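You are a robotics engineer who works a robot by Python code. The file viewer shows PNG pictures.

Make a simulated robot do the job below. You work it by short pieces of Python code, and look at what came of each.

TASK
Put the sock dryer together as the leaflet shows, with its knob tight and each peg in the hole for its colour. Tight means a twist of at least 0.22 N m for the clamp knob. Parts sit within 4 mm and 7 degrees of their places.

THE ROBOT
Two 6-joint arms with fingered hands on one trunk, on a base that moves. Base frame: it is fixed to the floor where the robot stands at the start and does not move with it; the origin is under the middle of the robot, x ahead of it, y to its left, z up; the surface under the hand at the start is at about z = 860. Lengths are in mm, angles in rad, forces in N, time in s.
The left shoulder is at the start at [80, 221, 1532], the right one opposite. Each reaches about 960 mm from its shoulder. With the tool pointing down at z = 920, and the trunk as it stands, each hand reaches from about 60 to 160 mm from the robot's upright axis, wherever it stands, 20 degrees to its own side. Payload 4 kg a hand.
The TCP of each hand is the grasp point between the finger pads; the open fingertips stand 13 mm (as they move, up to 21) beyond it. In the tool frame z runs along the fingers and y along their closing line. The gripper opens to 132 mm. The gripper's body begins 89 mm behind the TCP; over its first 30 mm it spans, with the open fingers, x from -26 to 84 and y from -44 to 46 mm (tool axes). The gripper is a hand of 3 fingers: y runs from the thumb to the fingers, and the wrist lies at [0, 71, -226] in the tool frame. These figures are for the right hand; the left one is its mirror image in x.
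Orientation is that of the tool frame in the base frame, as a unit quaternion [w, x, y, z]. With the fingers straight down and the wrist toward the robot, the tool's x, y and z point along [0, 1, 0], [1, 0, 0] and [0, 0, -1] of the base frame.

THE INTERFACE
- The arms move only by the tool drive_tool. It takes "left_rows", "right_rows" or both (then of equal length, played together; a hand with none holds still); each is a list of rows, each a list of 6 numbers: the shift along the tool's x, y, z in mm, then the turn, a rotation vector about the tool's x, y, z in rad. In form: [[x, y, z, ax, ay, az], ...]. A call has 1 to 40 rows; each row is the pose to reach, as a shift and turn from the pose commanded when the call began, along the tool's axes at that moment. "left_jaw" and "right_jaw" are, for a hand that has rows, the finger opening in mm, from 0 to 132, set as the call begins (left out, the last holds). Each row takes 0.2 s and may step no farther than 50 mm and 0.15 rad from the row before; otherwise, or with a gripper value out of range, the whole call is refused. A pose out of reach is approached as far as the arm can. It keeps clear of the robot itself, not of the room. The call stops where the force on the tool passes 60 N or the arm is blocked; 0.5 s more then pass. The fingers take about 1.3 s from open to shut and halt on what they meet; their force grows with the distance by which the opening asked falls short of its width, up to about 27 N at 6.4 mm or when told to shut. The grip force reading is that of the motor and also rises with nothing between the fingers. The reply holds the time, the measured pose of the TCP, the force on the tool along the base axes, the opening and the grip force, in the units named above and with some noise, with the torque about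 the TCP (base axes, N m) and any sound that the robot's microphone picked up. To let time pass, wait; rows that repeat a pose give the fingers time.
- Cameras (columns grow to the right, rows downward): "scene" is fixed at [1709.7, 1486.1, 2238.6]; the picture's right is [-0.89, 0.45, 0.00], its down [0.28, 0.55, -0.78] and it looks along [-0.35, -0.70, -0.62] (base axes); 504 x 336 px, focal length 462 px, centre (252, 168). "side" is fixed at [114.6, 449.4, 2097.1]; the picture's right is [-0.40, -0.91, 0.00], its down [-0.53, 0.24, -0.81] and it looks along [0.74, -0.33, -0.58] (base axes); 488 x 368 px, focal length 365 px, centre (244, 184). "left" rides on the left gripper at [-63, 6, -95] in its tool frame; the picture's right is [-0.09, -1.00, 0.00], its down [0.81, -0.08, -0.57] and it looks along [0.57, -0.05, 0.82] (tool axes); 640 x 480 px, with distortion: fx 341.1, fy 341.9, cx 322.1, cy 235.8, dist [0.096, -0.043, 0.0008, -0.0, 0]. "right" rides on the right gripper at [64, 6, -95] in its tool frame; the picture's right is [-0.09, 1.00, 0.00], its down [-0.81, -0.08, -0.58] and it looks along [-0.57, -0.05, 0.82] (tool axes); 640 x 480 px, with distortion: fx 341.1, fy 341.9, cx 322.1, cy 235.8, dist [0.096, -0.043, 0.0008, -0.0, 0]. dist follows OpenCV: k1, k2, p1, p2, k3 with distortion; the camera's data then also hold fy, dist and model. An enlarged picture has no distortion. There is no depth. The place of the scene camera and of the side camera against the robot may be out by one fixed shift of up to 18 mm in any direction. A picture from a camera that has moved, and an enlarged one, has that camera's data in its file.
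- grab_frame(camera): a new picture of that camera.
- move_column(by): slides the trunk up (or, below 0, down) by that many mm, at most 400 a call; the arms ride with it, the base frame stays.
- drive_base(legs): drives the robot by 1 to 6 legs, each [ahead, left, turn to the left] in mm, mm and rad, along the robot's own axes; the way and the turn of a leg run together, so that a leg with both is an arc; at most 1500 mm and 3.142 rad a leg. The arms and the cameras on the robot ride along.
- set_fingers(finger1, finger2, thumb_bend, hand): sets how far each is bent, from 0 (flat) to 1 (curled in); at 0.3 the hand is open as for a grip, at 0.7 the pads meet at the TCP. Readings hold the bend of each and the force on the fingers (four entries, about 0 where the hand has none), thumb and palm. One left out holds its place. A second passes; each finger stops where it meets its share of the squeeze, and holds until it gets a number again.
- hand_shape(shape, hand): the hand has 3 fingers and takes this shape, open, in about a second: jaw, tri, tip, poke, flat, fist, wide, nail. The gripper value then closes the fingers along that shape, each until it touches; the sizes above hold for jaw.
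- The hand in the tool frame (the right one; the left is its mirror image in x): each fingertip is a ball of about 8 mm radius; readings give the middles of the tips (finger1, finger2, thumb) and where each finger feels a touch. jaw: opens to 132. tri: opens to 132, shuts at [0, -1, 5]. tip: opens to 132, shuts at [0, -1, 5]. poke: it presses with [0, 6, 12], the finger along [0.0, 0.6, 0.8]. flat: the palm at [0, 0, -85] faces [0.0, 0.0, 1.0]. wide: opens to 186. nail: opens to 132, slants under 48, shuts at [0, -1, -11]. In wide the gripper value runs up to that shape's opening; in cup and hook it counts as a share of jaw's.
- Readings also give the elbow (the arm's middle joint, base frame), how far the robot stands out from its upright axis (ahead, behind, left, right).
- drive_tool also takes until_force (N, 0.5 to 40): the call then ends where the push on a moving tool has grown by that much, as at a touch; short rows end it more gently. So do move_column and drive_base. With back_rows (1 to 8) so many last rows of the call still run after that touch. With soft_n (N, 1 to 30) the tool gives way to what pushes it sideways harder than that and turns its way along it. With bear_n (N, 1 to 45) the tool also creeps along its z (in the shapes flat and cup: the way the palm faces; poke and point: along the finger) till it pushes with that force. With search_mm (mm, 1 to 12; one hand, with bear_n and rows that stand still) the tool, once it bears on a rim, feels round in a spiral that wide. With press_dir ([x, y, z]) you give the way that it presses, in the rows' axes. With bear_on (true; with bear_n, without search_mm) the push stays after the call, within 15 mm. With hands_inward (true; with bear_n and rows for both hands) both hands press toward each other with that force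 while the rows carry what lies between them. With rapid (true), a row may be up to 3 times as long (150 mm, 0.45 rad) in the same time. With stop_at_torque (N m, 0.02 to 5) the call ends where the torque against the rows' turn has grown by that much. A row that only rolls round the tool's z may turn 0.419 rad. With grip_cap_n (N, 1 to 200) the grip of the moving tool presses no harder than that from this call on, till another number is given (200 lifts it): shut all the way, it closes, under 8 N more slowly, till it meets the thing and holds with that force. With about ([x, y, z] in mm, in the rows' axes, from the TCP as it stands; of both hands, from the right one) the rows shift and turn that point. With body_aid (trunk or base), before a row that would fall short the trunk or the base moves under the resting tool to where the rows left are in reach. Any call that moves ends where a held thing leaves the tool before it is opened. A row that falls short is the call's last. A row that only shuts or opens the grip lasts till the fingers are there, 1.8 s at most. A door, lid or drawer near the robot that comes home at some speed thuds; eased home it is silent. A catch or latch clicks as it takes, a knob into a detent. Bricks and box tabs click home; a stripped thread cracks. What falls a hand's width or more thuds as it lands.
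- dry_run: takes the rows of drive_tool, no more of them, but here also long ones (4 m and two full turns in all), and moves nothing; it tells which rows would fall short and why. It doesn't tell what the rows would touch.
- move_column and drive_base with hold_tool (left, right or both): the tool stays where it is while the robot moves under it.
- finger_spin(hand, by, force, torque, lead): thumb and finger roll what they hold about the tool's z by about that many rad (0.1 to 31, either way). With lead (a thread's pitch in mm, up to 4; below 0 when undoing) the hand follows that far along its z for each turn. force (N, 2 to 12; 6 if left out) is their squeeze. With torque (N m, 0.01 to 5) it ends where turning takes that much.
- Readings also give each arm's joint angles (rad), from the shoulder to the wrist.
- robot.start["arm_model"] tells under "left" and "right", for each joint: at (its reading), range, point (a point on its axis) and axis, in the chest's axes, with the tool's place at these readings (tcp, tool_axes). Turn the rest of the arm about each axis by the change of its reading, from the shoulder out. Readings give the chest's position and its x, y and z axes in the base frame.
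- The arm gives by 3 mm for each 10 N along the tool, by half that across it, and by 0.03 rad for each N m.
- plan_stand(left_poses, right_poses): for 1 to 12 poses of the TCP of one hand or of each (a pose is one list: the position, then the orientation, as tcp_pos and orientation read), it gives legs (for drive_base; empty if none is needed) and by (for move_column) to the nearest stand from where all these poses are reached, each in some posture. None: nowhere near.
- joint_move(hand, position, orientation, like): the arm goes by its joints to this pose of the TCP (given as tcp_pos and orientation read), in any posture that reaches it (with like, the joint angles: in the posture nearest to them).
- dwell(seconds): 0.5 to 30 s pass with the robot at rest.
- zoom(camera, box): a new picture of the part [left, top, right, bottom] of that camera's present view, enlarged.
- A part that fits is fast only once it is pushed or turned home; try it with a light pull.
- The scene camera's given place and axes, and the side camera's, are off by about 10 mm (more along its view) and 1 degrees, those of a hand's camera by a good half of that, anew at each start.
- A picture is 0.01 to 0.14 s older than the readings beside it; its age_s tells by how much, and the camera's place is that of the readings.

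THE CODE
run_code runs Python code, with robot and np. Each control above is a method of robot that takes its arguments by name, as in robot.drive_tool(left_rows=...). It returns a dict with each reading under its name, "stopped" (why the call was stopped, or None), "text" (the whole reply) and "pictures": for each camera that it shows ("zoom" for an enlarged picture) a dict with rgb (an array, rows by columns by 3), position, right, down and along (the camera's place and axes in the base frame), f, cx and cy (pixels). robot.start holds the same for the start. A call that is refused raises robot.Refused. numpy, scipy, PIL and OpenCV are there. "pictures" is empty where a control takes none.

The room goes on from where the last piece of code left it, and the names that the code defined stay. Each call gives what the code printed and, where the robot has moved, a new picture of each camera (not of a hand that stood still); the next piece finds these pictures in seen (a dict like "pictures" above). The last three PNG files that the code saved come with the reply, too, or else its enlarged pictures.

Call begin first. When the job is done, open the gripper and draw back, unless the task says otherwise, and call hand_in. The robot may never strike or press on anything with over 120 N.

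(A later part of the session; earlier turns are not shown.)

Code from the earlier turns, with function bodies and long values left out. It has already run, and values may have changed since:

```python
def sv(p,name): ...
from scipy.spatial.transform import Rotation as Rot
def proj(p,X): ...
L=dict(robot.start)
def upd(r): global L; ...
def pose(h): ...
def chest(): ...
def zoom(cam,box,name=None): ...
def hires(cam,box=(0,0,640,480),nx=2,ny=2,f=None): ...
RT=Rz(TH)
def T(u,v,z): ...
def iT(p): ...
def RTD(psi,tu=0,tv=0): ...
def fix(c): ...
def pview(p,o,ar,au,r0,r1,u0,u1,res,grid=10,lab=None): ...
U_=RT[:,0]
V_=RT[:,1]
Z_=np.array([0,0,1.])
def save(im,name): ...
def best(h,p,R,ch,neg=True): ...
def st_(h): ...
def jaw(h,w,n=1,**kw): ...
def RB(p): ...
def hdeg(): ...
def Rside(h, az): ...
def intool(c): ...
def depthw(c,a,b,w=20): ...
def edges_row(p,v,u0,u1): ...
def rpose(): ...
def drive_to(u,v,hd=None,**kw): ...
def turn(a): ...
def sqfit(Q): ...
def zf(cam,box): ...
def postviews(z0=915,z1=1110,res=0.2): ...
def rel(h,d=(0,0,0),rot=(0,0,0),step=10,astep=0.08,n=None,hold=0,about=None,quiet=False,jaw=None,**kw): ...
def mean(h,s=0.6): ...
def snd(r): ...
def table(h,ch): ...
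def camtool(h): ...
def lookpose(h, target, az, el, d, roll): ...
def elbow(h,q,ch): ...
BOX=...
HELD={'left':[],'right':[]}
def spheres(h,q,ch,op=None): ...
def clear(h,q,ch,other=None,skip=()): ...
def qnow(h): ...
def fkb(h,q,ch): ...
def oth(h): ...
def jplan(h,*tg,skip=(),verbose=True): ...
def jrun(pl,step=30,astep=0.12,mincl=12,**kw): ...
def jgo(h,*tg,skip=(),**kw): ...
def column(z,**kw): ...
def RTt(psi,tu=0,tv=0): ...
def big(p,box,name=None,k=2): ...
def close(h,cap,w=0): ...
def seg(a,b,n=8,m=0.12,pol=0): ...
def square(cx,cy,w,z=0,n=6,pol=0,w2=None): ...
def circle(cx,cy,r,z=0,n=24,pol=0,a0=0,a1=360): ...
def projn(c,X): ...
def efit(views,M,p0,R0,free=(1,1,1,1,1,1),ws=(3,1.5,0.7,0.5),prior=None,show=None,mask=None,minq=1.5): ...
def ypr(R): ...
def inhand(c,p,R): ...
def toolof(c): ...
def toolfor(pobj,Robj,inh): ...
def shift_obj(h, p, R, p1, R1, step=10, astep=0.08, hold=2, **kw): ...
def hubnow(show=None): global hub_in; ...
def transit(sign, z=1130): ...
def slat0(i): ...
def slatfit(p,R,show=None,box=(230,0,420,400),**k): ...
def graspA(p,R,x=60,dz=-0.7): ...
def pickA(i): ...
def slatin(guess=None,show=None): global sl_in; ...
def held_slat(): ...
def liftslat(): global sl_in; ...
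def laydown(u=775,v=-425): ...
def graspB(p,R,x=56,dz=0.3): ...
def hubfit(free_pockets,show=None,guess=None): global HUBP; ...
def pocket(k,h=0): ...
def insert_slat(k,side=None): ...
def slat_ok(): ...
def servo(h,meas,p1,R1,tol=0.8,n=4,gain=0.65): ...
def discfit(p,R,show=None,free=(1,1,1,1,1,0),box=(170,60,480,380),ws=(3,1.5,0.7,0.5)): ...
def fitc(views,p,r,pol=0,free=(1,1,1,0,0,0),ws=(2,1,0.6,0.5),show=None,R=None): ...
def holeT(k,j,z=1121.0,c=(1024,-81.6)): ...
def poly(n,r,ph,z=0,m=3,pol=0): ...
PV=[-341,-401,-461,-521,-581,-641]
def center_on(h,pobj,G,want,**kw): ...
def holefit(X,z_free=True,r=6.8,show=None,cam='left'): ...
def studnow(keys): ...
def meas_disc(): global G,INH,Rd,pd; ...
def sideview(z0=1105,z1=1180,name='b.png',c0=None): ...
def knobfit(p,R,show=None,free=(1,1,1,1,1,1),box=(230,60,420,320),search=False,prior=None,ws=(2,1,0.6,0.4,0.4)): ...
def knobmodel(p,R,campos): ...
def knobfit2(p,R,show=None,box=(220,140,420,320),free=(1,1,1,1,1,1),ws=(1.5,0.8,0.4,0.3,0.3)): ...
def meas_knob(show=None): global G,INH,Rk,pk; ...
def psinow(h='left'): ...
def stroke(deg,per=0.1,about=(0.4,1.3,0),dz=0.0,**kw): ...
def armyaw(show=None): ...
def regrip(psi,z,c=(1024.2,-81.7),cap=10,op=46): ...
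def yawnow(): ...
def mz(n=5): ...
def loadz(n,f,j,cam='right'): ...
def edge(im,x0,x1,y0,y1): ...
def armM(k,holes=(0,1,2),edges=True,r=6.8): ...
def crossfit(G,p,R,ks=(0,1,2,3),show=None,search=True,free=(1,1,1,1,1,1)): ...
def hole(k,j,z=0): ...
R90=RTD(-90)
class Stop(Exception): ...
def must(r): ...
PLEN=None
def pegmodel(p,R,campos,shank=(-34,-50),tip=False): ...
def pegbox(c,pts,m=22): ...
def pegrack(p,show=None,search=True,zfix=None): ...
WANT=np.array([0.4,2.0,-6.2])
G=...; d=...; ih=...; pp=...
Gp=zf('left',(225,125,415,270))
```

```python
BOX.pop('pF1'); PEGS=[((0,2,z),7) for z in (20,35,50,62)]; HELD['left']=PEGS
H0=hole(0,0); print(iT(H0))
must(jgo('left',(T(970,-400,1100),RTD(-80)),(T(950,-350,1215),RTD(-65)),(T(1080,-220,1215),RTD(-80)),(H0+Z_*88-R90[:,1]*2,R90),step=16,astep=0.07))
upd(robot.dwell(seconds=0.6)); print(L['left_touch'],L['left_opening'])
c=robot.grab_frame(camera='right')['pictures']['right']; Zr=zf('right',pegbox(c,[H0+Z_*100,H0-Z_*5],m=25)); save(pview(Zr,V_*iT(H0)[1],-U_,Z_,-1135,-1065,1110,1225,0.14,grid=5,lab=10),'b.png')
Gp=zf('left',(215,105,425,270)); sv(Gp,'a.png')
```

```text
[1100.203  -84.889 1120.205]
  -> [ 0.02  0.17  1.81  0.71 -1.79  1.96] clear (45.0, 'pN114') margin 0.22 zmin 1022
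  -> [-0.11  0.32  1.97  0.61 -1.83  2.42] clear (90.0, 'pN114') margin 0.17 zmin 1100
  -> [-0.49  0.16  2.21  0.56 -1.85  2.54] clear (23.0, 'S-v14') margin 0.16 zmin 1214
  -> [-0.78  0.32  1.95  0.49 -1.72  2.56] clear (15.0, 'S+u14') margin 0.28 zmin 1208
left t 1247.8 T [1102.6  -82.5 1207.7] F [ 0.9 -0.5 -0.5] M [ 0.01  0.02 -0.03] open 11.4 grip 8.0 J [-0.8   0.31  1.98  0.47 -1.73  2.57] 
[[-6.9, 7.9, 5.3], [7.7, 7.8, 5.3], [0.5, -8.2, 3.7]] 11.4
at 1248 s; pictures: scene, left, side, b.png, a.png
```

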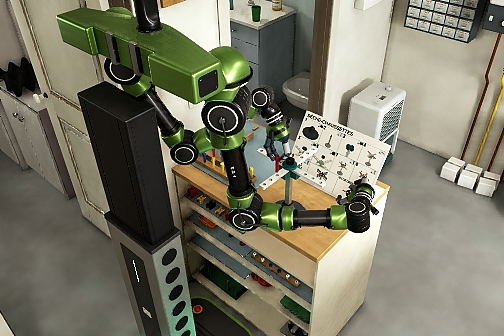

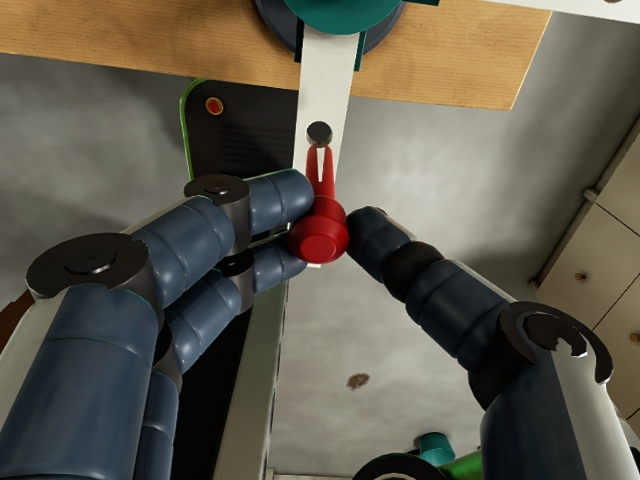

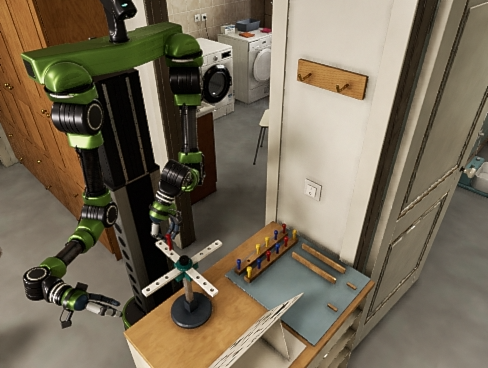

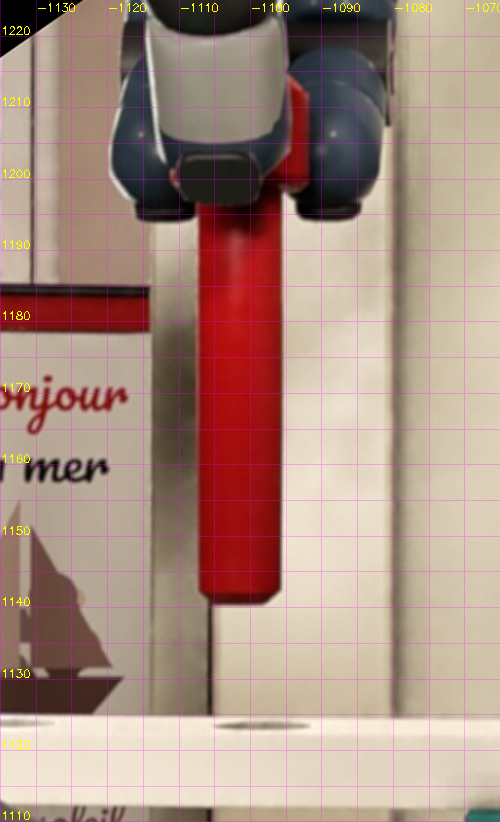

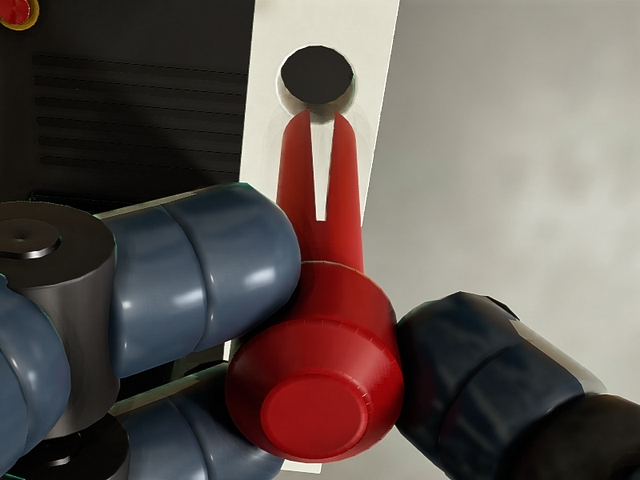

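```python
PLEN=72.0; TIPR=6.0
def peghand(G,ih,show=None,search=True):
    pt,Rt=toolof(G); p=pt+Rt@ih[0]; R=Rt@ih[1]
    fp=np.array(L['left_fingertips'][0]); f2=np.array(L['left_fingertips'][2])
    balls=[(pt+Rt@fp,9.3),(pt+Rt@(fp+[0,6,-8]),9.5),(pt+Rt@(fp+[0,12,-16]),9.5),(pt+Rt@f2,9.3)]
    def mask(c,uv):
        ok=np.ones(len(uv),bool)
        for b,r in balls:
            q=proj(c,[b])[0]; ok&=np.linalg.norm(uv-q,axis=1)>r*c['f']/np.linalg.norm(b-c['position'])
        return ok
    mk=lambda p,R: pegmodel(p,R,G['position'],shank=(-42,-71),tip=True)
    if search:
        cs=[]
        for a in (-3,0,3):
            for b in (-3,0,3):
                Q=Rot.from_rotvec(Rt@np.radians([a,b,0])).as_matrix(); c0=p-R[:,2]*10; p2=c0+Q@(p-c0); R2=Q@R
                o=efit(G,mk(p2,R2),p2,R2,free=(1,1,0,1,1,0),ws=(2,1,0.6),mask=mask); cs.append((o[2]['inl'],-o[2]['med'],len(cs),o))
        p,R=max(cs)[3][:2]
    p,R,q=efit(G,mk(p,R),p,R,free=(1,1,1,1,1,0),ws=(1,0.6,0.4,0.3),mask=mask,show=show); ih=inhand(G,p,R)
    tip=ih[0]-ih[1][:,2]*74
    print('peg in hand',ih[0].round(2),'tip',tip.round(2),'tilt T',np.degrees(iT(R[:,2])[:2]).round(1),q); return p,R,ih,q
IH0=(np.array([0.4,2.0,-6.5]),np.diag([1.,-1,-1]))
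p_,R_,IH,q=peghand(Gp,IH0,show='a.png')
X,_,q=efit(Gp,circle(0,0,6.8,n=24,a0=60,a1=300),H0,RT,free=(1,1,0,0,0,0),ws=(3,1.5,0.7,0.4),show='b.png'); print(iT(X),q,'tip',iT(p_-R_[:,2]*74),'diff',iT(p_-R_[:,2]*74-X))
```

```text
peg in hand [ 0.12  2.16 -7.55] tip [-0.25  2.11 66.45] tilt T [0.6 0.2] {'n': 63, 'N': 94, 'med': 0.019, 'inl': 63}
[1099.647  -85.214 1120.205] {'n': 19, 'N': 24, 'med': 0.027, 'inl': 19} tip [1102.24   -84.39  1139.039] diff [ 2.592  0.824 18.834]
at 1248 s; pictures: a.png, b.png
```

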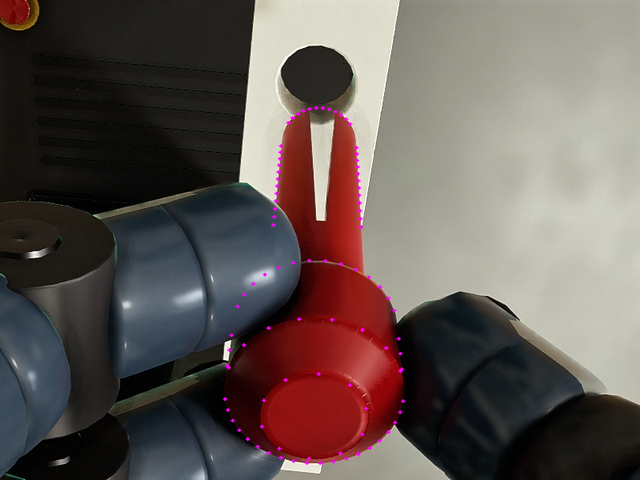

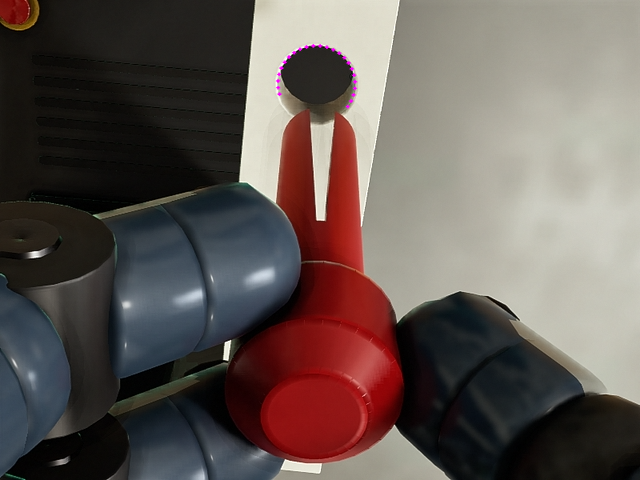

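```python
ZA=1121.8
def meas_peg(X,show=None,search=False):
    global IH
    upd(robot.dwell(seconds=0.6)); G=zf('left',(215,105,425,270))
    p,R,ih,q=peghand(G,IH,search=search,show=show)
    if q['inl']<40: p,R,ih,q=peghand(G,IH0,search=True,show=show)
    if q['inl']<40: sv(G,'a.png'); raise Stop('peg fit')
    IH=ih; X=np.array([X[0],X[1],ZA]); c=RT.T@(G['position']-X); a=np.degrees(np.arctan2(c[1],c[0])); gap=(p-R[:,2]*74)[2]-ZA
    w=120 if gap>12 else 90
    M=circle(0,0,6.8,n=24,a0=a-w,a1=a+w); cs=[]
    for du in ((-5,-2.5,0,2.5,5) if search else (0,)):
        for dv in ((-5,-2.5,0,2.5,5) if search else (0,)):
            o=efit(G,M,X+T(du,dv,0),RT,free=(1,1,0,0,0,0),ws=(1.5,0.8,0.5) if search else (2,1,0.6,0.4)); cs.append((o[2]['inl'],-o[2]['med'],len(cs),o))
    X,_,qh=max(cs)[3]; e=iT(p-R[:,2]*74-X); print('   hole',iT(X).round(1),qh,'tip-hole',e.round(2))
    if qh['inl']<12: sv(G,'a.png'); raise Stop('hole fit')
    return X,e,p,R,G
def align_peg(X):
    X,e,p,R,G=meas_peg(X,search=True)
    tilt=np.degrees(np.linalg.norm(R[:2,2]))
    if tilt>1.5:
        w=np.cross(R[:,2],Z_); D=Rot.from_rotvec(w).as_matrix(); tip=p-R[:,2]*74
        shift_obj('left',tip,R,X+Z_*12,D@R,step=4,astep=0.03,hold=3); X,e,p,R,G=meas_peg(X,search=True)
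    rel('left',(-e[0]*0.85,-e[1]*0.85,5.5-e[2]),step=3,hold=3,quiet=True); X,e,p,R,G=meas_peg(X)
    for i in range(3):
        if np.hypot(e[0],e[1])<1.1: break
        rel('left',(-e[0]*0.65,-e[1]*0.65,0),step=2,hold=3,quiet=True); X,e,p,R,G=meas_peg(X)
    return X,e,G
X,e,G=align_peg(X); sv(G,'a.png')
r=rel('left',(-e[0]*.5,-e[1]*.5,-(e[2]+9)),step=1.2,until_force=2.5)
upd(robot.dwell(seconds=0.6)); st_('left'); print(L['left_mean force']); sv(zf('left',(215,105,425,270)),'b.png')
```

```text
peg in hand [ 0.12  2.16 -7.55] tip [-0.25  2.11 66.45] tilt T [0.6 0.2] {'n': 62, 'N': 94, 'med': 0.019, 'inl': 62}
   hole [1099.2  -85.2 1121.8] {'n': 23, 'N': 24, 'med': 0.039, 'inl': 22} tip-hole [ 3.1   0.7  17.18]
peg in hand [ 0.07  2.55 -7.54] tip [ 0.03  1.57 66.45] tilt T [ 0.4 -0.5] {'n': 58, 'N': 94, 'med': 0.019, 'inl': 58}
   hole [1099.3  -85.5 1121.8] {'n': 22, 'N': 24, 'med': 0.042, 'inl': 22} tip-hole [0.59 0.01 4.36]
left t 1254.0 T [1099.   -82.4 1181. ] F [ 0.3  0.3 -0.7] M [-0.02  0.01 -0.02] open 11.5 grip 8.1 J [-0.79  0.28  1.94  0.47 -1.66  2.53] 
left t 1254.6 T [1098.8  -82.3 1181.1] F [-0.5 -0.7 -0.4] M [-0.01  0.02 -0.02] open 11.5 grip 8.0 J [-0.79  0.28  1.94  0.47 -1.66  2.53] 
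[-0.04, 0.32, -0.14]
at 1255 s; pictures: scene, left, side, a.png, b.png
```

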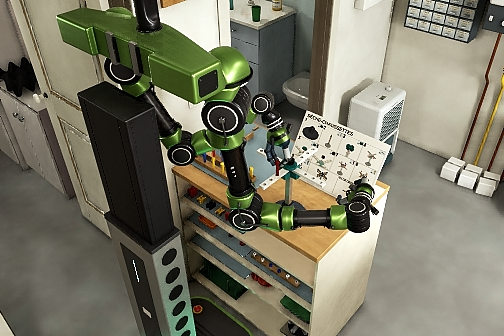

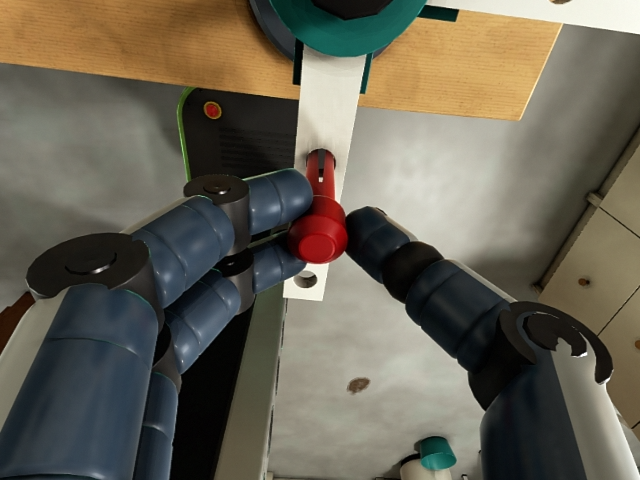

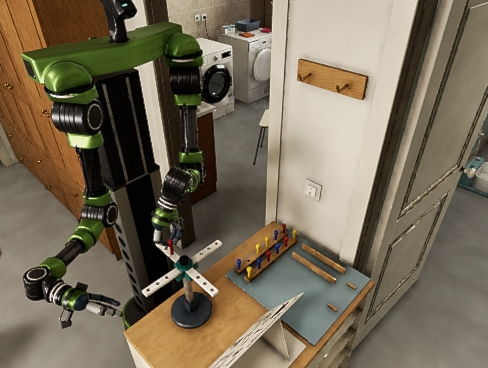

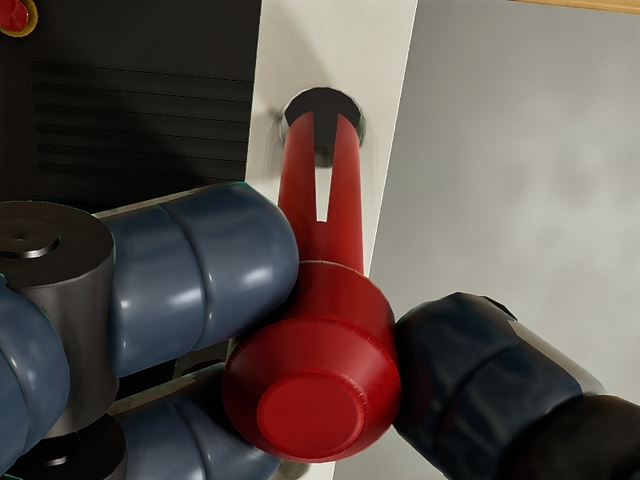

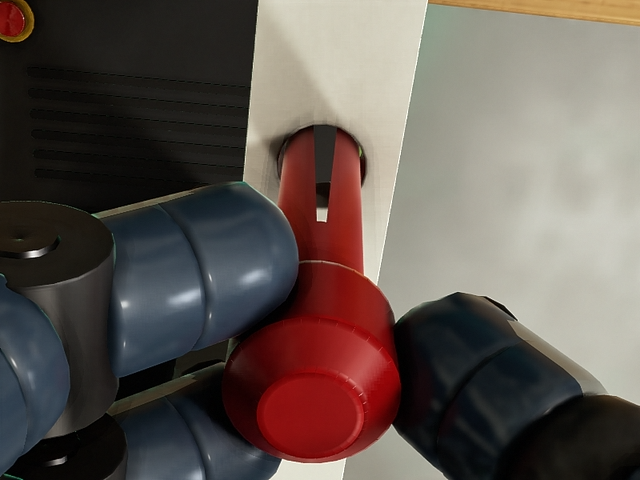

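```python
def finish_peg(zend=1136.3):
    z=pose('left')[0][2]; r=rel('left',(0,0,zend-z),step=2.5,until_force=2.5,hold=1)
    z=pose('left')[0][2]
    if z>zend+3.5: print('stopped high',z,r['stopped']); raise Stop('high')
    r=upd(robot.drive_tool(left_rows=[[0]*6]*3,left_jaw=26)); snd(r); HELD['left']=[]
    r=rel('left',(0,0,40),step=8,hold=1); snd(r)
finish_peg()
upd(robot.dwell(seconds=0.5))
c=robot.grab_frame(camera='right')['pictures']['right']; Zr=zf('right',pegbox(c,[H0+Z_*40,H0-Z_*65],m=25)); save(pview(Zr,V_*iT(H0)[1],-U_,Z_,-1135,-1065,1055,1170,0.14,grid=5,lab=10),'b.png')
pp,G,ih,q=pegrack(np.array([X[0],X[1],ZA+16]),show='a.png')
```

```text
left t 1258.6 T [1098.3  -83.4 1137.4] F [ 0.5 -0.7 -0.4] M [-0.01  0.01  0.03] open 11.5 grip 7.8 J [-0.79  0.22  1.87  0.47 -1.56  2.47] 
left t 1262.1 T [1098.8  -83.7 1177.9] F [-0.8 -0.   0. ] M [-0.02  0.03 -0.01] open 26.0 grip 0.0 J [-0.78  0.27  1.93  0.47 -1.66  2.52] 
peg [1099.68  -84.47 1137.68] {'n': 44, 'N': 58, 'med': 0.032, 'inl': 44} in hand [ 0.83  1.34 37.57]
at 1263 s; pictures: scene, left, side, b.png, a.png
```

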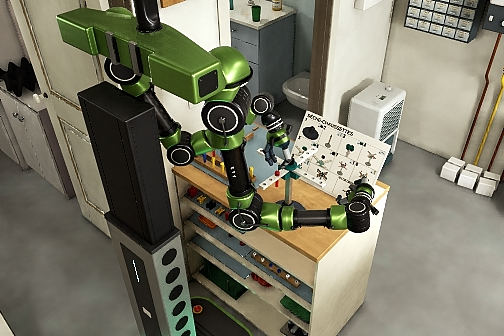

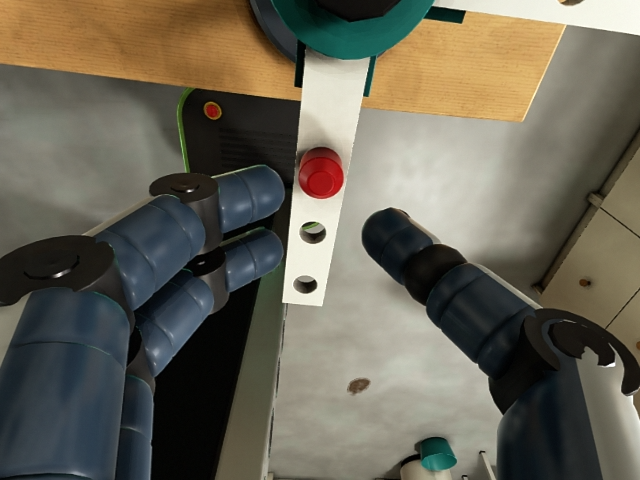

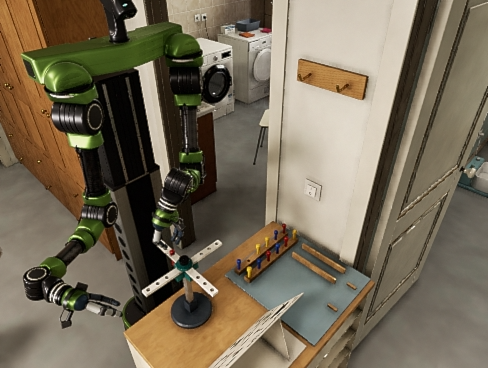

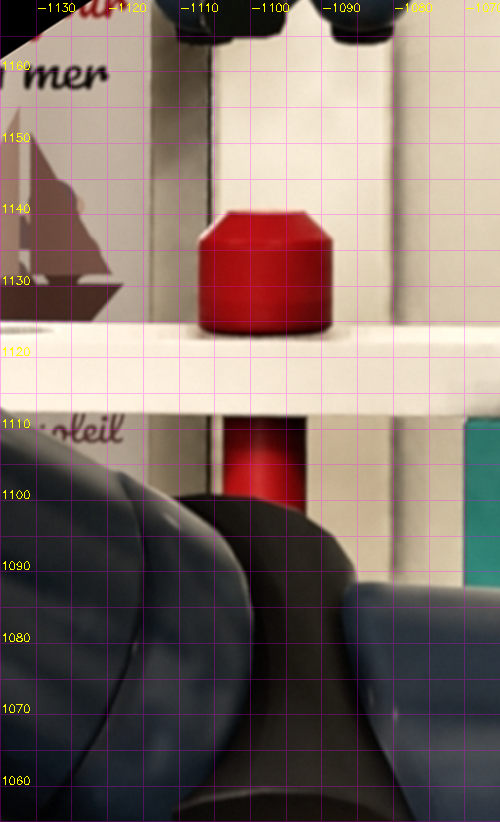

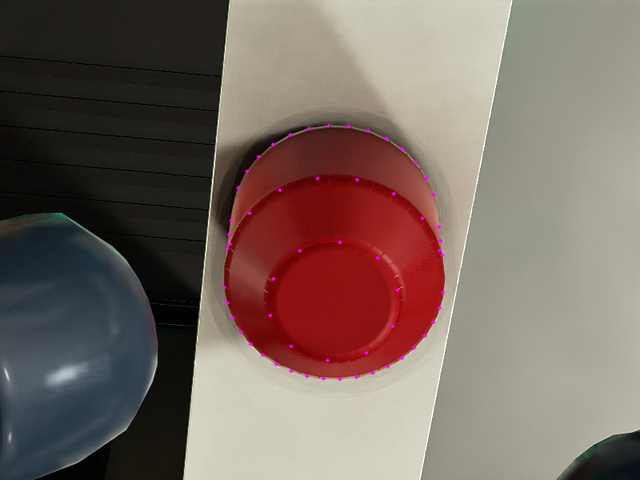

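```python
def addpeg(k,j):
    u,v,_=iT(hole(k,j)); BOX[f'in{k}{j}']=[u-10,u+10,v-10,v+10,1060,1140]
addpeg(0,0)
def colour(G,p):
    x,y=proj(G,[p])[0].astype(int); r,g,b=G['rgb'][y-8:y+8,x-8:x+8].reshape(-1,3).mean(0)
    return 'blue' if b>r and b>g else ('yellow' if g>0.55*r else 'red')
ROW={'N':961.0,'F':1021.0}
def pick(row,i,psi,col,lift=True):
    global IH
    Rr=RTD(psi); pp=T(ROW[row],PV[i],942.3)
    must(jgo('left',(pp+Z_*36-Rr[:,1]*2,Rr),left_jaw=32,step=20)); BOX.pop(f'p{row}{i}',None); upd(robot.dwell(seconds=0.6))
    pp,G,ih,q=pegrack(pp)
    if q['inl']<30 or colour(G,pp)!=col or abs(pp[2]-942.3)>3: sv(G,'a.png'); raise Stop('peg not found '+colour(G,pp))
    d=center_on('left',pp,G,WANT); rel('left',(d[0],d[1],-(ih[2]-12)),step=6,hold=3,quiet=True); upd(robot.dwell(seconds=0.6)); pp,G,ih,q=pegrack(pp)
    if q['inl']<30 or np.abs(ih[:2]-WANT[:2]).max()>4.5: sv(G,'a.png'); raise Stop('off')
    d=center_on('left',pp,G,WANT); rel('left',(d[0]*.7,d[1]*.7,-(ih[2]-WANT[2])),step=4,hold=3,quiet=True); upd(robot.dwell(seconds=0.6)); pp,G,ih,q=pegrack(pp)
    for n in range(3):
        if np.abs(ih-WANT).max()<1.2: break
        d=center_on('left',pp,G,WANT); rel('left',(d[0]*.65,d[1]*.65,-(ih[2]-WANT[2])*.65),step=2,hold=3,quiet=True); upd(robot.dwell(seconds=0.6)); pp,G,ih,q=pegrack(pp)
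    if q['inl']<30 or np.abs(ih-WANT).max()>1.8: sv(G,'a.png'); raise Stop('off2')
    close('left',8)
    if not 9<L['left_opening']<13.5: raise Stop('grip')
    must(rel('left',(0,0,28),step=2,until_force=4)); HELD['left']=PEGS
    if lift: must(rel('left',(0,0,55),step=8,hold=2))
    upd(robot.dwell(seconds=0.6)); G=zf('left',(215,105,425,270)); p,R,IH,q=peghand(G,IH0,show='a.png'); print(L['left_touch'],L['left_opening'])
    if q['inl']<35 or not -9<IH[0][2]<-4.0 or np.degrees(np.linalg.norm(R[:2,2]))>5: raise Stop('grip check')
def place(k,j,psi,via):
    Rr=RTD(psi); X=hole(k,j); X[2]=ZA
    must(jgo('left',*via,(X+Z_*100-Rr[:,1]*2,Rr),(X+Z_*88-Rr[:,1]*2,Rr),step=16,astep=0.07,mincl=8))
    X,e,G=align_peg(X); sv(G,'a.png')
    if np.hypot(e[0],e[1])>1.7: raise Stop('align')
    must(rel('left',(-e[0]*.5,-e[1]*.5,-(e[2]+9)),step=1.2,until_force=2.5))
    finish_peg(); upd(robot.dwell(seconds=0.5)); addpeg(k,j)
    pp,G,ih,q=pegrack(np.array([X[0],X[1],ZA+16]),show='b.png'); print('placed',k,j,colour(G,pp),'top',round(pp[2],1))
UP={1:[(T(970,-400,1100),RTD(-80)),(T(950,-350,1222),RTD(-63))]}
rel('left',(0,0,35),step=12)
must(jgo('left',(T(1080,-220,1215),RTD(-80)),*UP[1][::-1],(T(961,-461,1010),R90),left_jaw=32))
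pick('N',2,-90,'red')
```

```text
left t 1263.7 T [1098.7  -84.  1209.9] F [-0.4  0.6 -0.1] M [0.02 0.01 0.  ] open 26.0 grip 0.0 J [-0.78  0.32  1.98  0.48 -1.74  2.56] 
  -> [-0.49  0.16  2.21  0.56 -1.85  2.53] clear (55.0, 'knob1') margin 0.16 zmin 1209
  -> [-0.11  0.32  1.99  0.59 -1.84  2.45] clear (79.0, 'S-v2') margin 0.17 zmin 1215
  -> [ 0.02  0.17  1.81  0.71 -1.79  1.95] clear (109.0, 'S-v4') margin 0.21 zmin 1100
  -> [ 0.16  0.2   1.5   0.71 -1.78  1.54] clear (56.0, 'pN20') margin 0.23 zmin 1010
left t 1268.2 T [ 962.1 -460.4 1013.1] F [0.  0.6 0.6] M [-0.01 -0.03  0.01] open 31.8 grip 0.2 J [ 0.15  0.19  1.54  0.71 -1.79  1.55] 
  -> [ 0.15  0.2   1.41  0.7  -1.7   1.49] clear (26.0, 'pN20') margin 0.3 zmin 978
left t 1269.1 T [ 960.4 -459.4  977.1] F [-0.2 -0.3 -0.8] M [0.01 0.01 0.  ] open 31.8 grip 0.0 J [ 0.15  0.19  1.44  0.7  -1.7   1.49] 
peg [ 960.5  -460.64  942.99] {'n': 48, 'N': 58, 'med': 0.02, 'inl': 48} in hand [-1.14  0.96 32.  ]
peg [ 960.98 -459.04  942.05] {'n': 54, 'N': 58, 'med': 0.024, 'inl': 54} in hand [ 0.77  1.81 12.15]
peg [ 961.35 -459.87  941.04] {'n': 45, 'N': 58, 'med': 0.021, 'inl': 45} in hand [ 1.76  0.92 -5.56]
peg [ 961.   -459.95  942.31] {'n': 46, 'N': 58, 'med': 0.022, 'inl': 46} in hand [ 0.44  1.97 -6.3 ]
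left t 1278.1 T [ 959.3 -457.9  938.5] F [-0.2  0.1 -0.2] M [ 0.01 -0.    0.01] open 11.0 grip 7.9 J [ 0.15  0.2   1.3   0.69 -1.61  1.42] 
 tips [[-12.7, 12.8, 4.9], [12.7, 12.3, 4.9], [-0.9, -14.0, 3.1]] touch [[-7.2, 8.7, 4.9], [7.4, 9.0, 4.1], [0.1, -6.4, 4.0]] ff [3.2, 3.5, 0.0, 0.1, 6.8, 0.0]
left t 1281.4 T [ 958.5 -457.3  965.8] F [-0.6  0.1  0.2] M [ 0.01 -0.01 -0.04] open 11.0 grip 8.2 J [ 0.14  0.2   1.4   0.69 -1.67  1.47] 
left t 1283.3 T [ 958.4 -459.2 1021.6] F [ 0.   0.1 -0.4] M [0.   0.   0.02] open 11.1 grip 8.4 J [ 0.15  0.19  1.56  0.71 -1.8   1.58] 
peg in hand [ 0.63  3.05 -6.91] tip [-0.9   0.78 67.03] tilt T [ 1.4 -1.5] {'n': 60, 'N': 94, 'med': 0.013, 'inl': 60}
[[-7.1, 9.2, 4.9], [7.4, 9.2, 5.1], [-0.2, -6.7, 4.0]] 11.1
at 1284 s; pictures: scene, left, side, a.png
```

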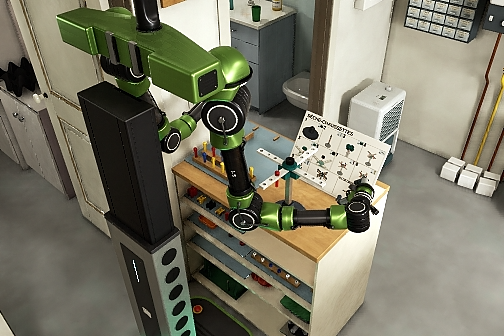

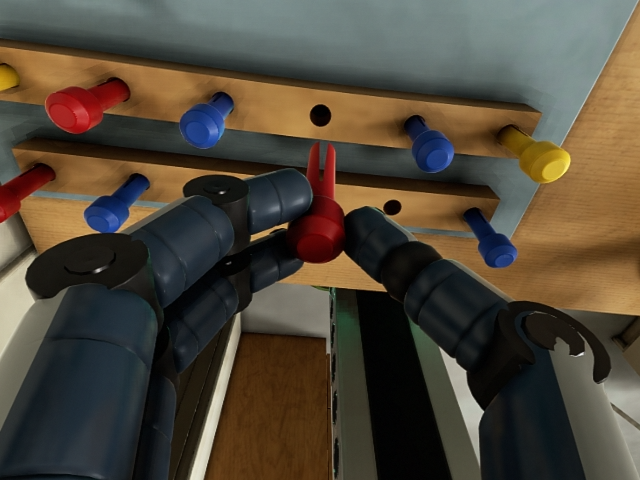

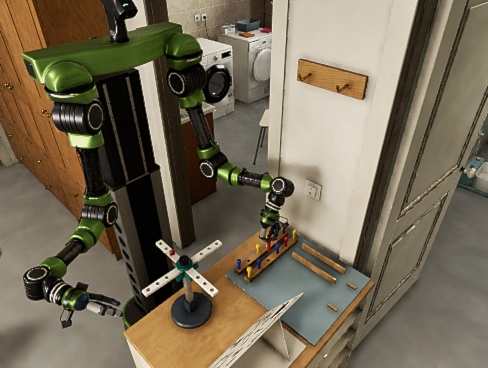

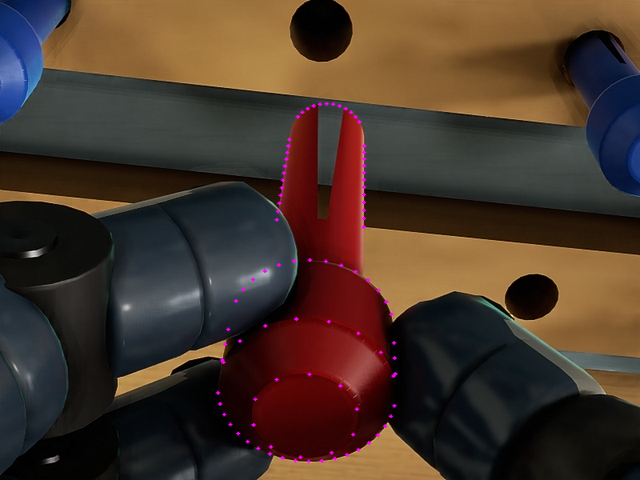

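```python
place(2,0,-90,UP[1]+[(T(945,-200,1222),RTD(-80))])
a=zoom('right',[180,10,340,130]); b=zoom('right',[40,0,260,130]); save(np.hstack([np.rot90(a['rgb'],2),np.rot90(b['rgb'],2)[:480]]) if a['rgb'].shape[0]==b['rgb'].shape[0] else np.rot90(a['rgb'],2),'c.png')
```

```text
-> [ 0.02  0.17  1.81  0.71 -1.79  1.96] clear (46.0, 'pN114') margin 0.22 zmin 1022
  -> [-0.11  0.33  1.99  0.59 -1.84  2.46] clear (90.0, 'pN114') margin 0.17 zmin 1100
  -> [-0.4   0.46  1.77  0.59 -1.77  2.4 ] clear (65.0, 'S-v14') margin 0.24 zmin 1221
  -> [-0.6   0.61  1.51  0.57 -1.67  2.36] clear (26.0, 'S-u14') margin 0.34 zmin 1221
  -> [-0.6   0.59  1.5   0.57 -1.64  2.34] clear (14.0, 'S-u14') margin 0.37 zmin 1209
left t 1292.0 T [ 951.4  -76.2 1208.6] F [-0.2  0.4 -1.3] M [0.01 0.03 0.  ] open 11.0 grip 7.9 J [-0.61  0.59  1.52  0.56 -1.65  2.35] 
peg in hand [ 0.14  2.82 -7.1 ] tip [ 0.43  0.79 66.87] tilt T [-0.3 -1.3] {'n': 53, 'N': 94, 'med': 0.02, 'inl': 53}
   hole [ 950.6  -79.5 1121.8] {'n': 22, 'N': 24, 'med': 0.043, 'inl': 22} tip-hole [ 2.25  2.08 17.95]
peg in hand [ 0.3   2.85 -6.9 ] tip [ 0.46  0.84 67.07] tilt T [-0.2 -1.4] {'n': 58, 'N': 94, 'med': 0.039, 'inl': 58}
   hole [ 950.5  -80.1 1121.8] {'n': 20, 'N': 24, 'med': 0.027, 'inl': 20} tip-hole [ 0.39 -0.11  4.62]
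left t 1297.7 T [ 952.5  -77.  1181. ] F [-0.2  0.4 -0.7] M [-0.02  0.02 -0.02] open 11.0 grip 7.7 J [-0.6   0.56  1.49  0.56 -1.6   2.32] 
left t 1301.7 T [ 951.4  -77.4 1139.7] F [ 1.3 -0.3 -0.5] M [0.   0.01 0.02] open 11.0 grip 8.5 J [-0.6   0.52  1.42  0.56 -1.51  2.26] 
left t 1304.9 T [ 953.6  -79.5 1176.8] F [-0.7  0.5 -1.1] M [-0.01 -0.02  0.01] open 25.3 grip 0.0 J [-0.6   0.55  1.48  0.56 -1.59  2.31] 
peg [ 953.59  -80.74 1137.69] {'n': 50, 'N': 58, 'med': 0.052, 'inl': 50} in hand [-0.6   1.33 37.13]
placed 2 0 red top 1137.7
at 1305 s; pictures: scene, left, side, a.png, b.png, c.png
```

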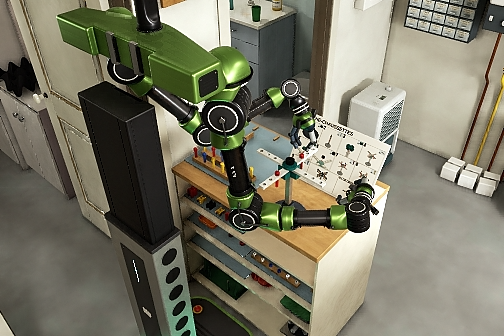

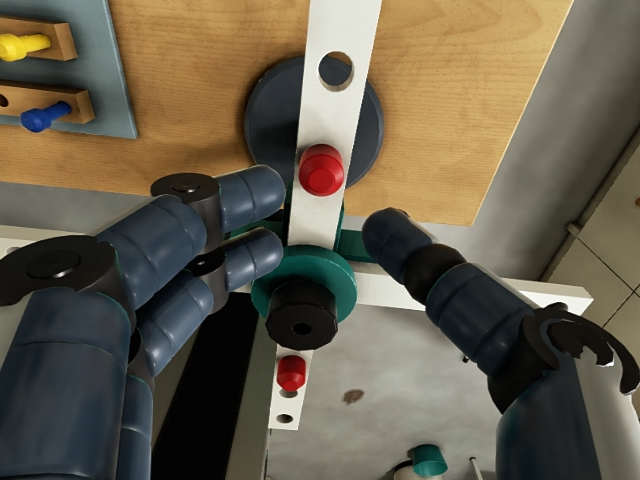

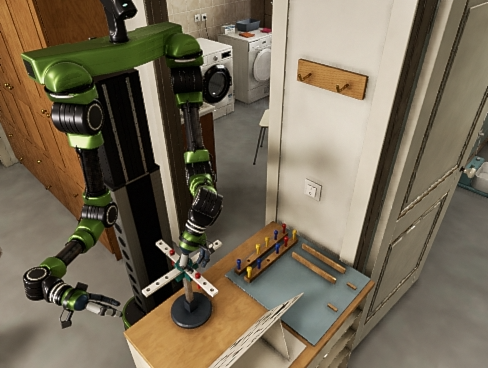

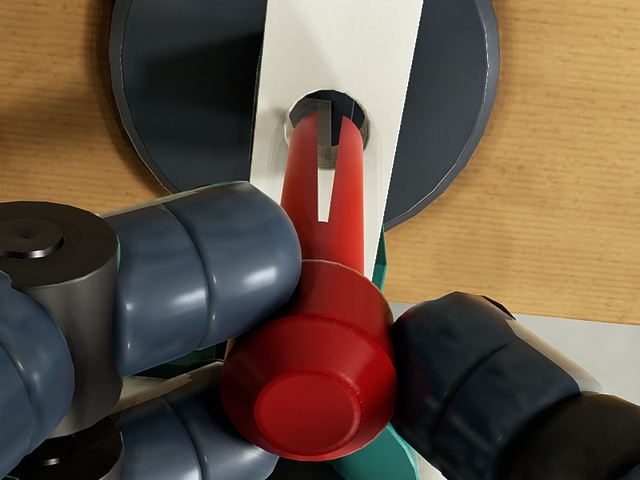

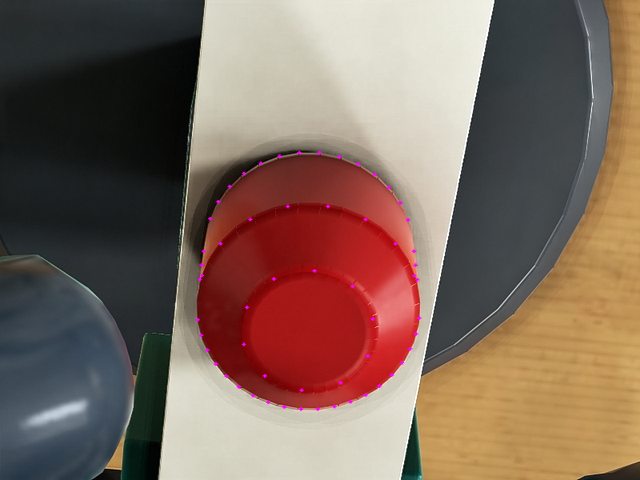

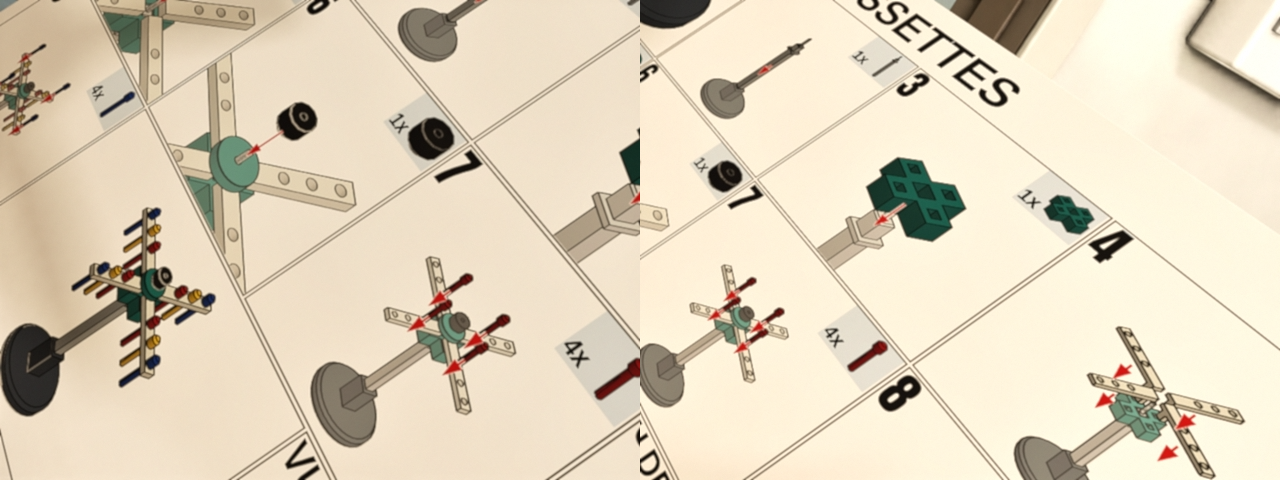

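```python
rel('left',(0,0,35),step=12)
must(jgo('left',(T(945,-200,1215),RTD(-80)),*UP[1][::-1],(T(930,-450,1060),R90),left_jaw=32))
must(jgo('left',(T(930,-480,1060),RTD(75))))
ch=chest()
for (pu,pv) in [(961,-581),(1021,-641),(961,-641),(1021,-581),(1021,-521),(961,-521)]:
    for psi in (70,90,110):
        o=[]
        for z in (937,978,1022):
            m,q=best('left',T(pu,pv,z),RTD(psi),ch); o.append((round(float(m),2),clear('left',q,ch,skip=[k for k in BOX if k[0]=='p' and k!='post']+['rackN','rackF'])))
        print(pu,pv,psi,o)
upd(robot.dwell(seconds=0.6)); G=fix(hires('left',(0,0,640,480),2,2)); sv(G,'a.png')
```

```text
left t 1306.5 T [ 951.3  -78.4 1212.6] F [-0.6 -0.1  0.9] M [-0.03 -0.03 -0.01] open 25.3 grip 0.3 J [-0.6   0.59  1.52  0.56 -1.66  2.35] 
  -> [-0.4   0.45  1.77  0.59 -1.76  2.39] clear (56.0, 'knob0') margin 0.25 zmin 1212
  -> [-0.11  0.32  2.    0.59 -1.84  2.45] clear (89.0, 'S-v0') margin 0.17 zmin 1215
  -> [ 0.02  0.17  1.82  0.71 -1.8   1.95] clear (110.0, 'S-v4') margin 0.21 zmin 1100
  -> [ 0.13  0.29  1.53  0.72 -1.85  1.64] clear (110.0, 'S-v6') margin 0.16 zmin 1060
left t 1311.2 T [ 928.2 -449.  1059.4] F [ 0.3  0.2 -0.1] M [-0.01  0.02  0.01] open 31.7 grip 0.2 J [ 0.12  0.29  1.54  0.73 -1.84  1.65] 
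  -> [-0.11  0.24  1.6  -0.69 -1.68 -1.87] clear (109.0, 'pN11') margin 0.33 zmin 1055
left t 1324.2 T [ 929.4 -481.1 1059.1] F [ 0.7 -0.4  0.3] M [ 0.01  0.02 -0.02] open 31.7 grip 0.0 J [-0.11  0.23  1.62 -0.69 -1.68 -1.87] 
961 -581 70 [(0.78, (44.0, 'rails2')), (0.68, (62.0, 'switch7')), (0.58, (54.0, 'switch6'))]
961 -581 90 [(0.56, (41.0, 'rails0')), (0.47, (62.0, 'switch7')), (0.37, (51.0, 'switch6'))]
961 -581 110 [(0.37, (36.0, 'rails0')), (0.27, (62.0, 'switch7')), (0.17, (53.0, 'switch6'))]
1021 -641 70 [(0.86, (11.0, 'frame28')), (0.76, (11.0, 'frame28')), (0.65, (11.0, 'frame28'))]
1021 -641 90 [(0.64, (10.0, 'wall6')), (0.55, (10.0, 'wall6')), (0.45, (10.0, 'wall6'))]
1021 -641 110 [(0.43, (10.0, 'frame26')), (0.33, (10.0, 'frame26')), (0.24, (10.0, 'frame26'))]
961 -641 70 [(0.87, (13.0, 'wall6')), (0.76, (3.0, 'switch7')), (0.66, (1.0, 'switch7'))]
961 -641 90 [(0.66, (10.0, 'wall6')), (0.56, (3.0, 'switch7')), (0.46, (1.0, 'switch7'))]
961 -641 110 [(0.45, (13.0, 'wall6')), (0.35, (3.0, 'switch7')), (0.26, (1.0, 'switch7'))]
1021 -581 70 [(0.77, (54.0, 'mat0')), (0.67, (71.0, 'frame28')), (0.57, (60.0, 'switch6'))]
1021 -581 90 [(0.54, (54.0, 'mat0')), (0.45, (63.0, 'frame26')), (0.35, (63.0, 'frame26'))]
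1021 -581 110 [(0.33, (54.0, 'mat1')), (0.24, (59.0, 'frame26')), (0.14, (59.0, 'frame26'))]
1021 -521 70 [(0.67, (54.0, 'mat0')), (0.57, (95.0, 'mat0')), (0.47, (115.0, 'switch6'))]
1021 -521 90 [(0.44, (54.0, 'mat0')), (0.35, (95.0, 'mat0')), (0.25, (117.0, 'switch6'))]
1021 -521 110 [(0.24, (54.0, 'mat1')), (0.14, (95.0, 'mat1')), (0.05, (117.0, 'frame26'))]
961 -521 70 [(0.69, (45.0, 'rails2')), (0.59, (78.0, 'rails2')), (0.49, (111.0, 'switch6'))]
961 -521 90 [(0.48, (51.0, 'rails2')), (0.38, (82.0, 'rails2')), (0.28, (108.0, 'switch6'))]
961 -521 110 [(0.29, (54.0, 'mat1')), (0.19, (87.0, 'rails2')), (0.09, (111.0, 'switch6'))]
at 1325 s; pictures: scene, left, side, a.png
```

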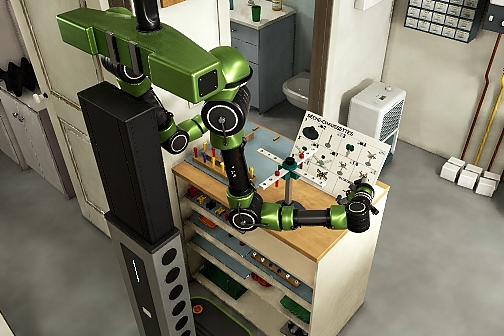

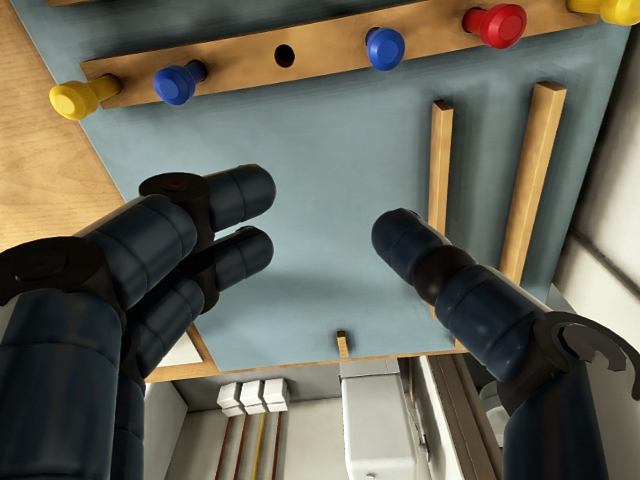

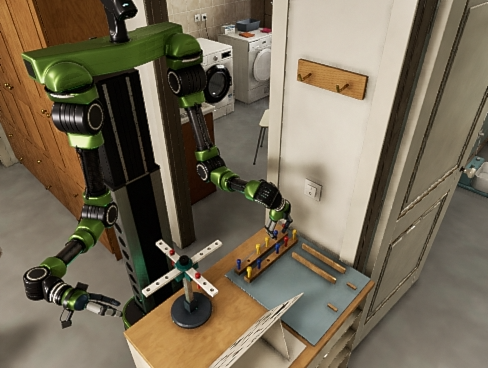

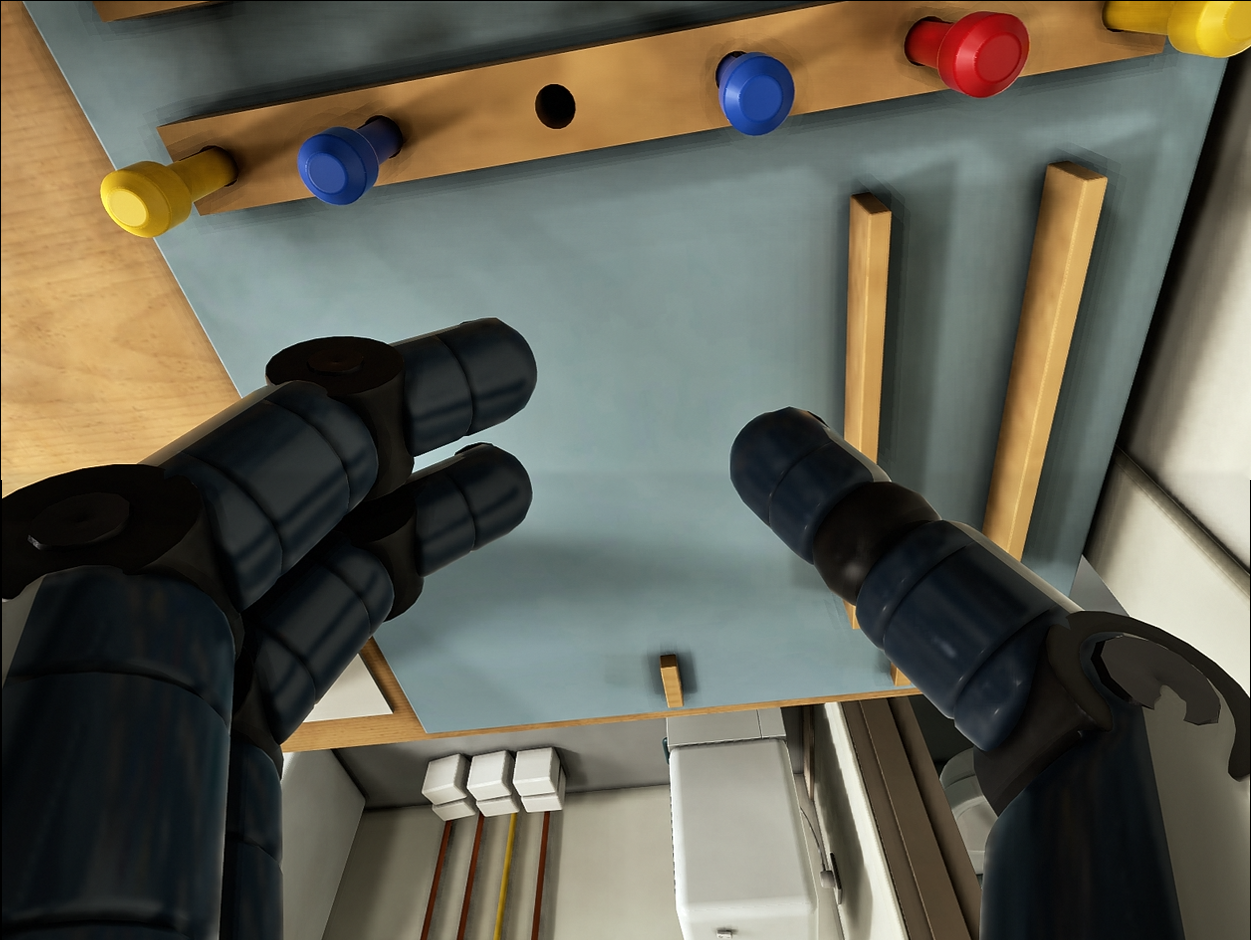

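```python
PV=[-341,-401,-460.5,-520.5,-580,-640]
UP[-1]=[(T(960,-450,1100),RTD(50)),(T(965,-350,1225),RTD(8))]
for t in UP[-1]+[(T(950,-200,1228),RTD(0)),(T(950,-40,1228),RTD(0))]: print(best('left',*t,chest())[0])
must(jgo('left',(T(961,-560,1020),RTD(80))))
pick('N',4,80,'red')
```

```text
0.41779550310436897
0.17064827903311652
0.2948471286924743
0.42479875108154763
  -> [ 0.07  0.16  1.6  -0.67 -1.56 -1.87] clear (65.0, 'pN30') margin 0.45 zmin 1020
left t 1326.0 T [ 960.8 -560.8 1019.2] F [-1.   0.1 -0.6] M [-0.04 -0.01 -0.01] open 31.7 grip 0.0 J [ 0.06  0.15  1.61 -0.67 -1.56 -1.87] 
  -> [ 0.12  0.16  1.47 -0.67 -1.43 -1.84] clear (26.0, 'pN41') margin 0.57 zmin 978
left t 1327.0 T [ 960.  -581.2  978.6] F [0.  0.1 0.8] M [-0.02  0.02  0.01] open 31.7 grip 0.1 J [ 0.11  0.15  1.49 -0.67 -1.44 -1.84] 
peg [ 957.69 -580.66  942.15] {'n': 42, 'N': 58, 'med': 0.032, 'inl': 42} in hand [ 1.71  1.37 34.05]
peg [ 958.3  -580.67  942.37] {'n': 50, 'N': 58, 'med': 0.026, 'inl': 50} in hand [ 1.3   2.66 13.46]
peg [ 958.94 -581.21  942.36] {'n': 52, 'N': 58, 'med': 0.019, 'inl': 52} in hand [ 1.01  0.26 -4.97]
peg [ 958.37 -580.65  941.52] {'n': 48, 'N': 58, 'med': 0.015, 'inl': 48} in hand [ 0.84  2.06 -7.58]
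peg [ 958.46 -580.62  941.53] {'n': 47, 'N': 58, 'med': 0.017, 'inl': 47} in hand [-0.39  2.03 -6.77]
left t 1337.4 T [ 958.5 -581.7  936.4] F [ 0.5 -0.2  0.7] M [-0.01 -0.02  0.  ] open 9.3 grip 6.6 J [ 0.11  0.17  1.34 -0.68 -1.34 -1.76] 
 tips [[-12.5, 13.0, 6.0], [11.2, 12.6, 5.2], [0.5, -12.9, 3.9]] touch [[-7.2, 8.6, 5.0], [6.5, 7.5, 5.1], [0.2, -6.9, 3.9]] ff [3.2, 2.8, 0.1, 0.0, 6.2, 0.1]
left t 1340.7 T [ 960.6 -582.9  964.4] F [ 0.6 -0.3 -0.1] M [-0.03 -0.05 -0.01] open 9.2 grip 6.7 J [ 0.11  0.16  1.44 -0.67 -1.4  -1.81] 
left t 1342.5 T [ 958.9 -580.7 1021.2] F [ 0.1 -0.8 -0.3] M [-0.   -0.01 -0.01] open 9.2 grip 6.8 J [ 0.11  0.16  1.6  -0.66 -1.54 -1.92] 
peg in hand [-0.06  3.76 -7.09] tip [ 0.2   1.53 66.88] tilt T [0.5 1.6] {'n': 56, 'N': 94, 'med': 0.032, 'inl': 56}
[[-6.6, 9.1, 4.5], [7.0, 7.6, 4.7], [0.8, -5.9, 4.2]] 9.2
at 1343 s; pictures: scene, left, side, a.png
```

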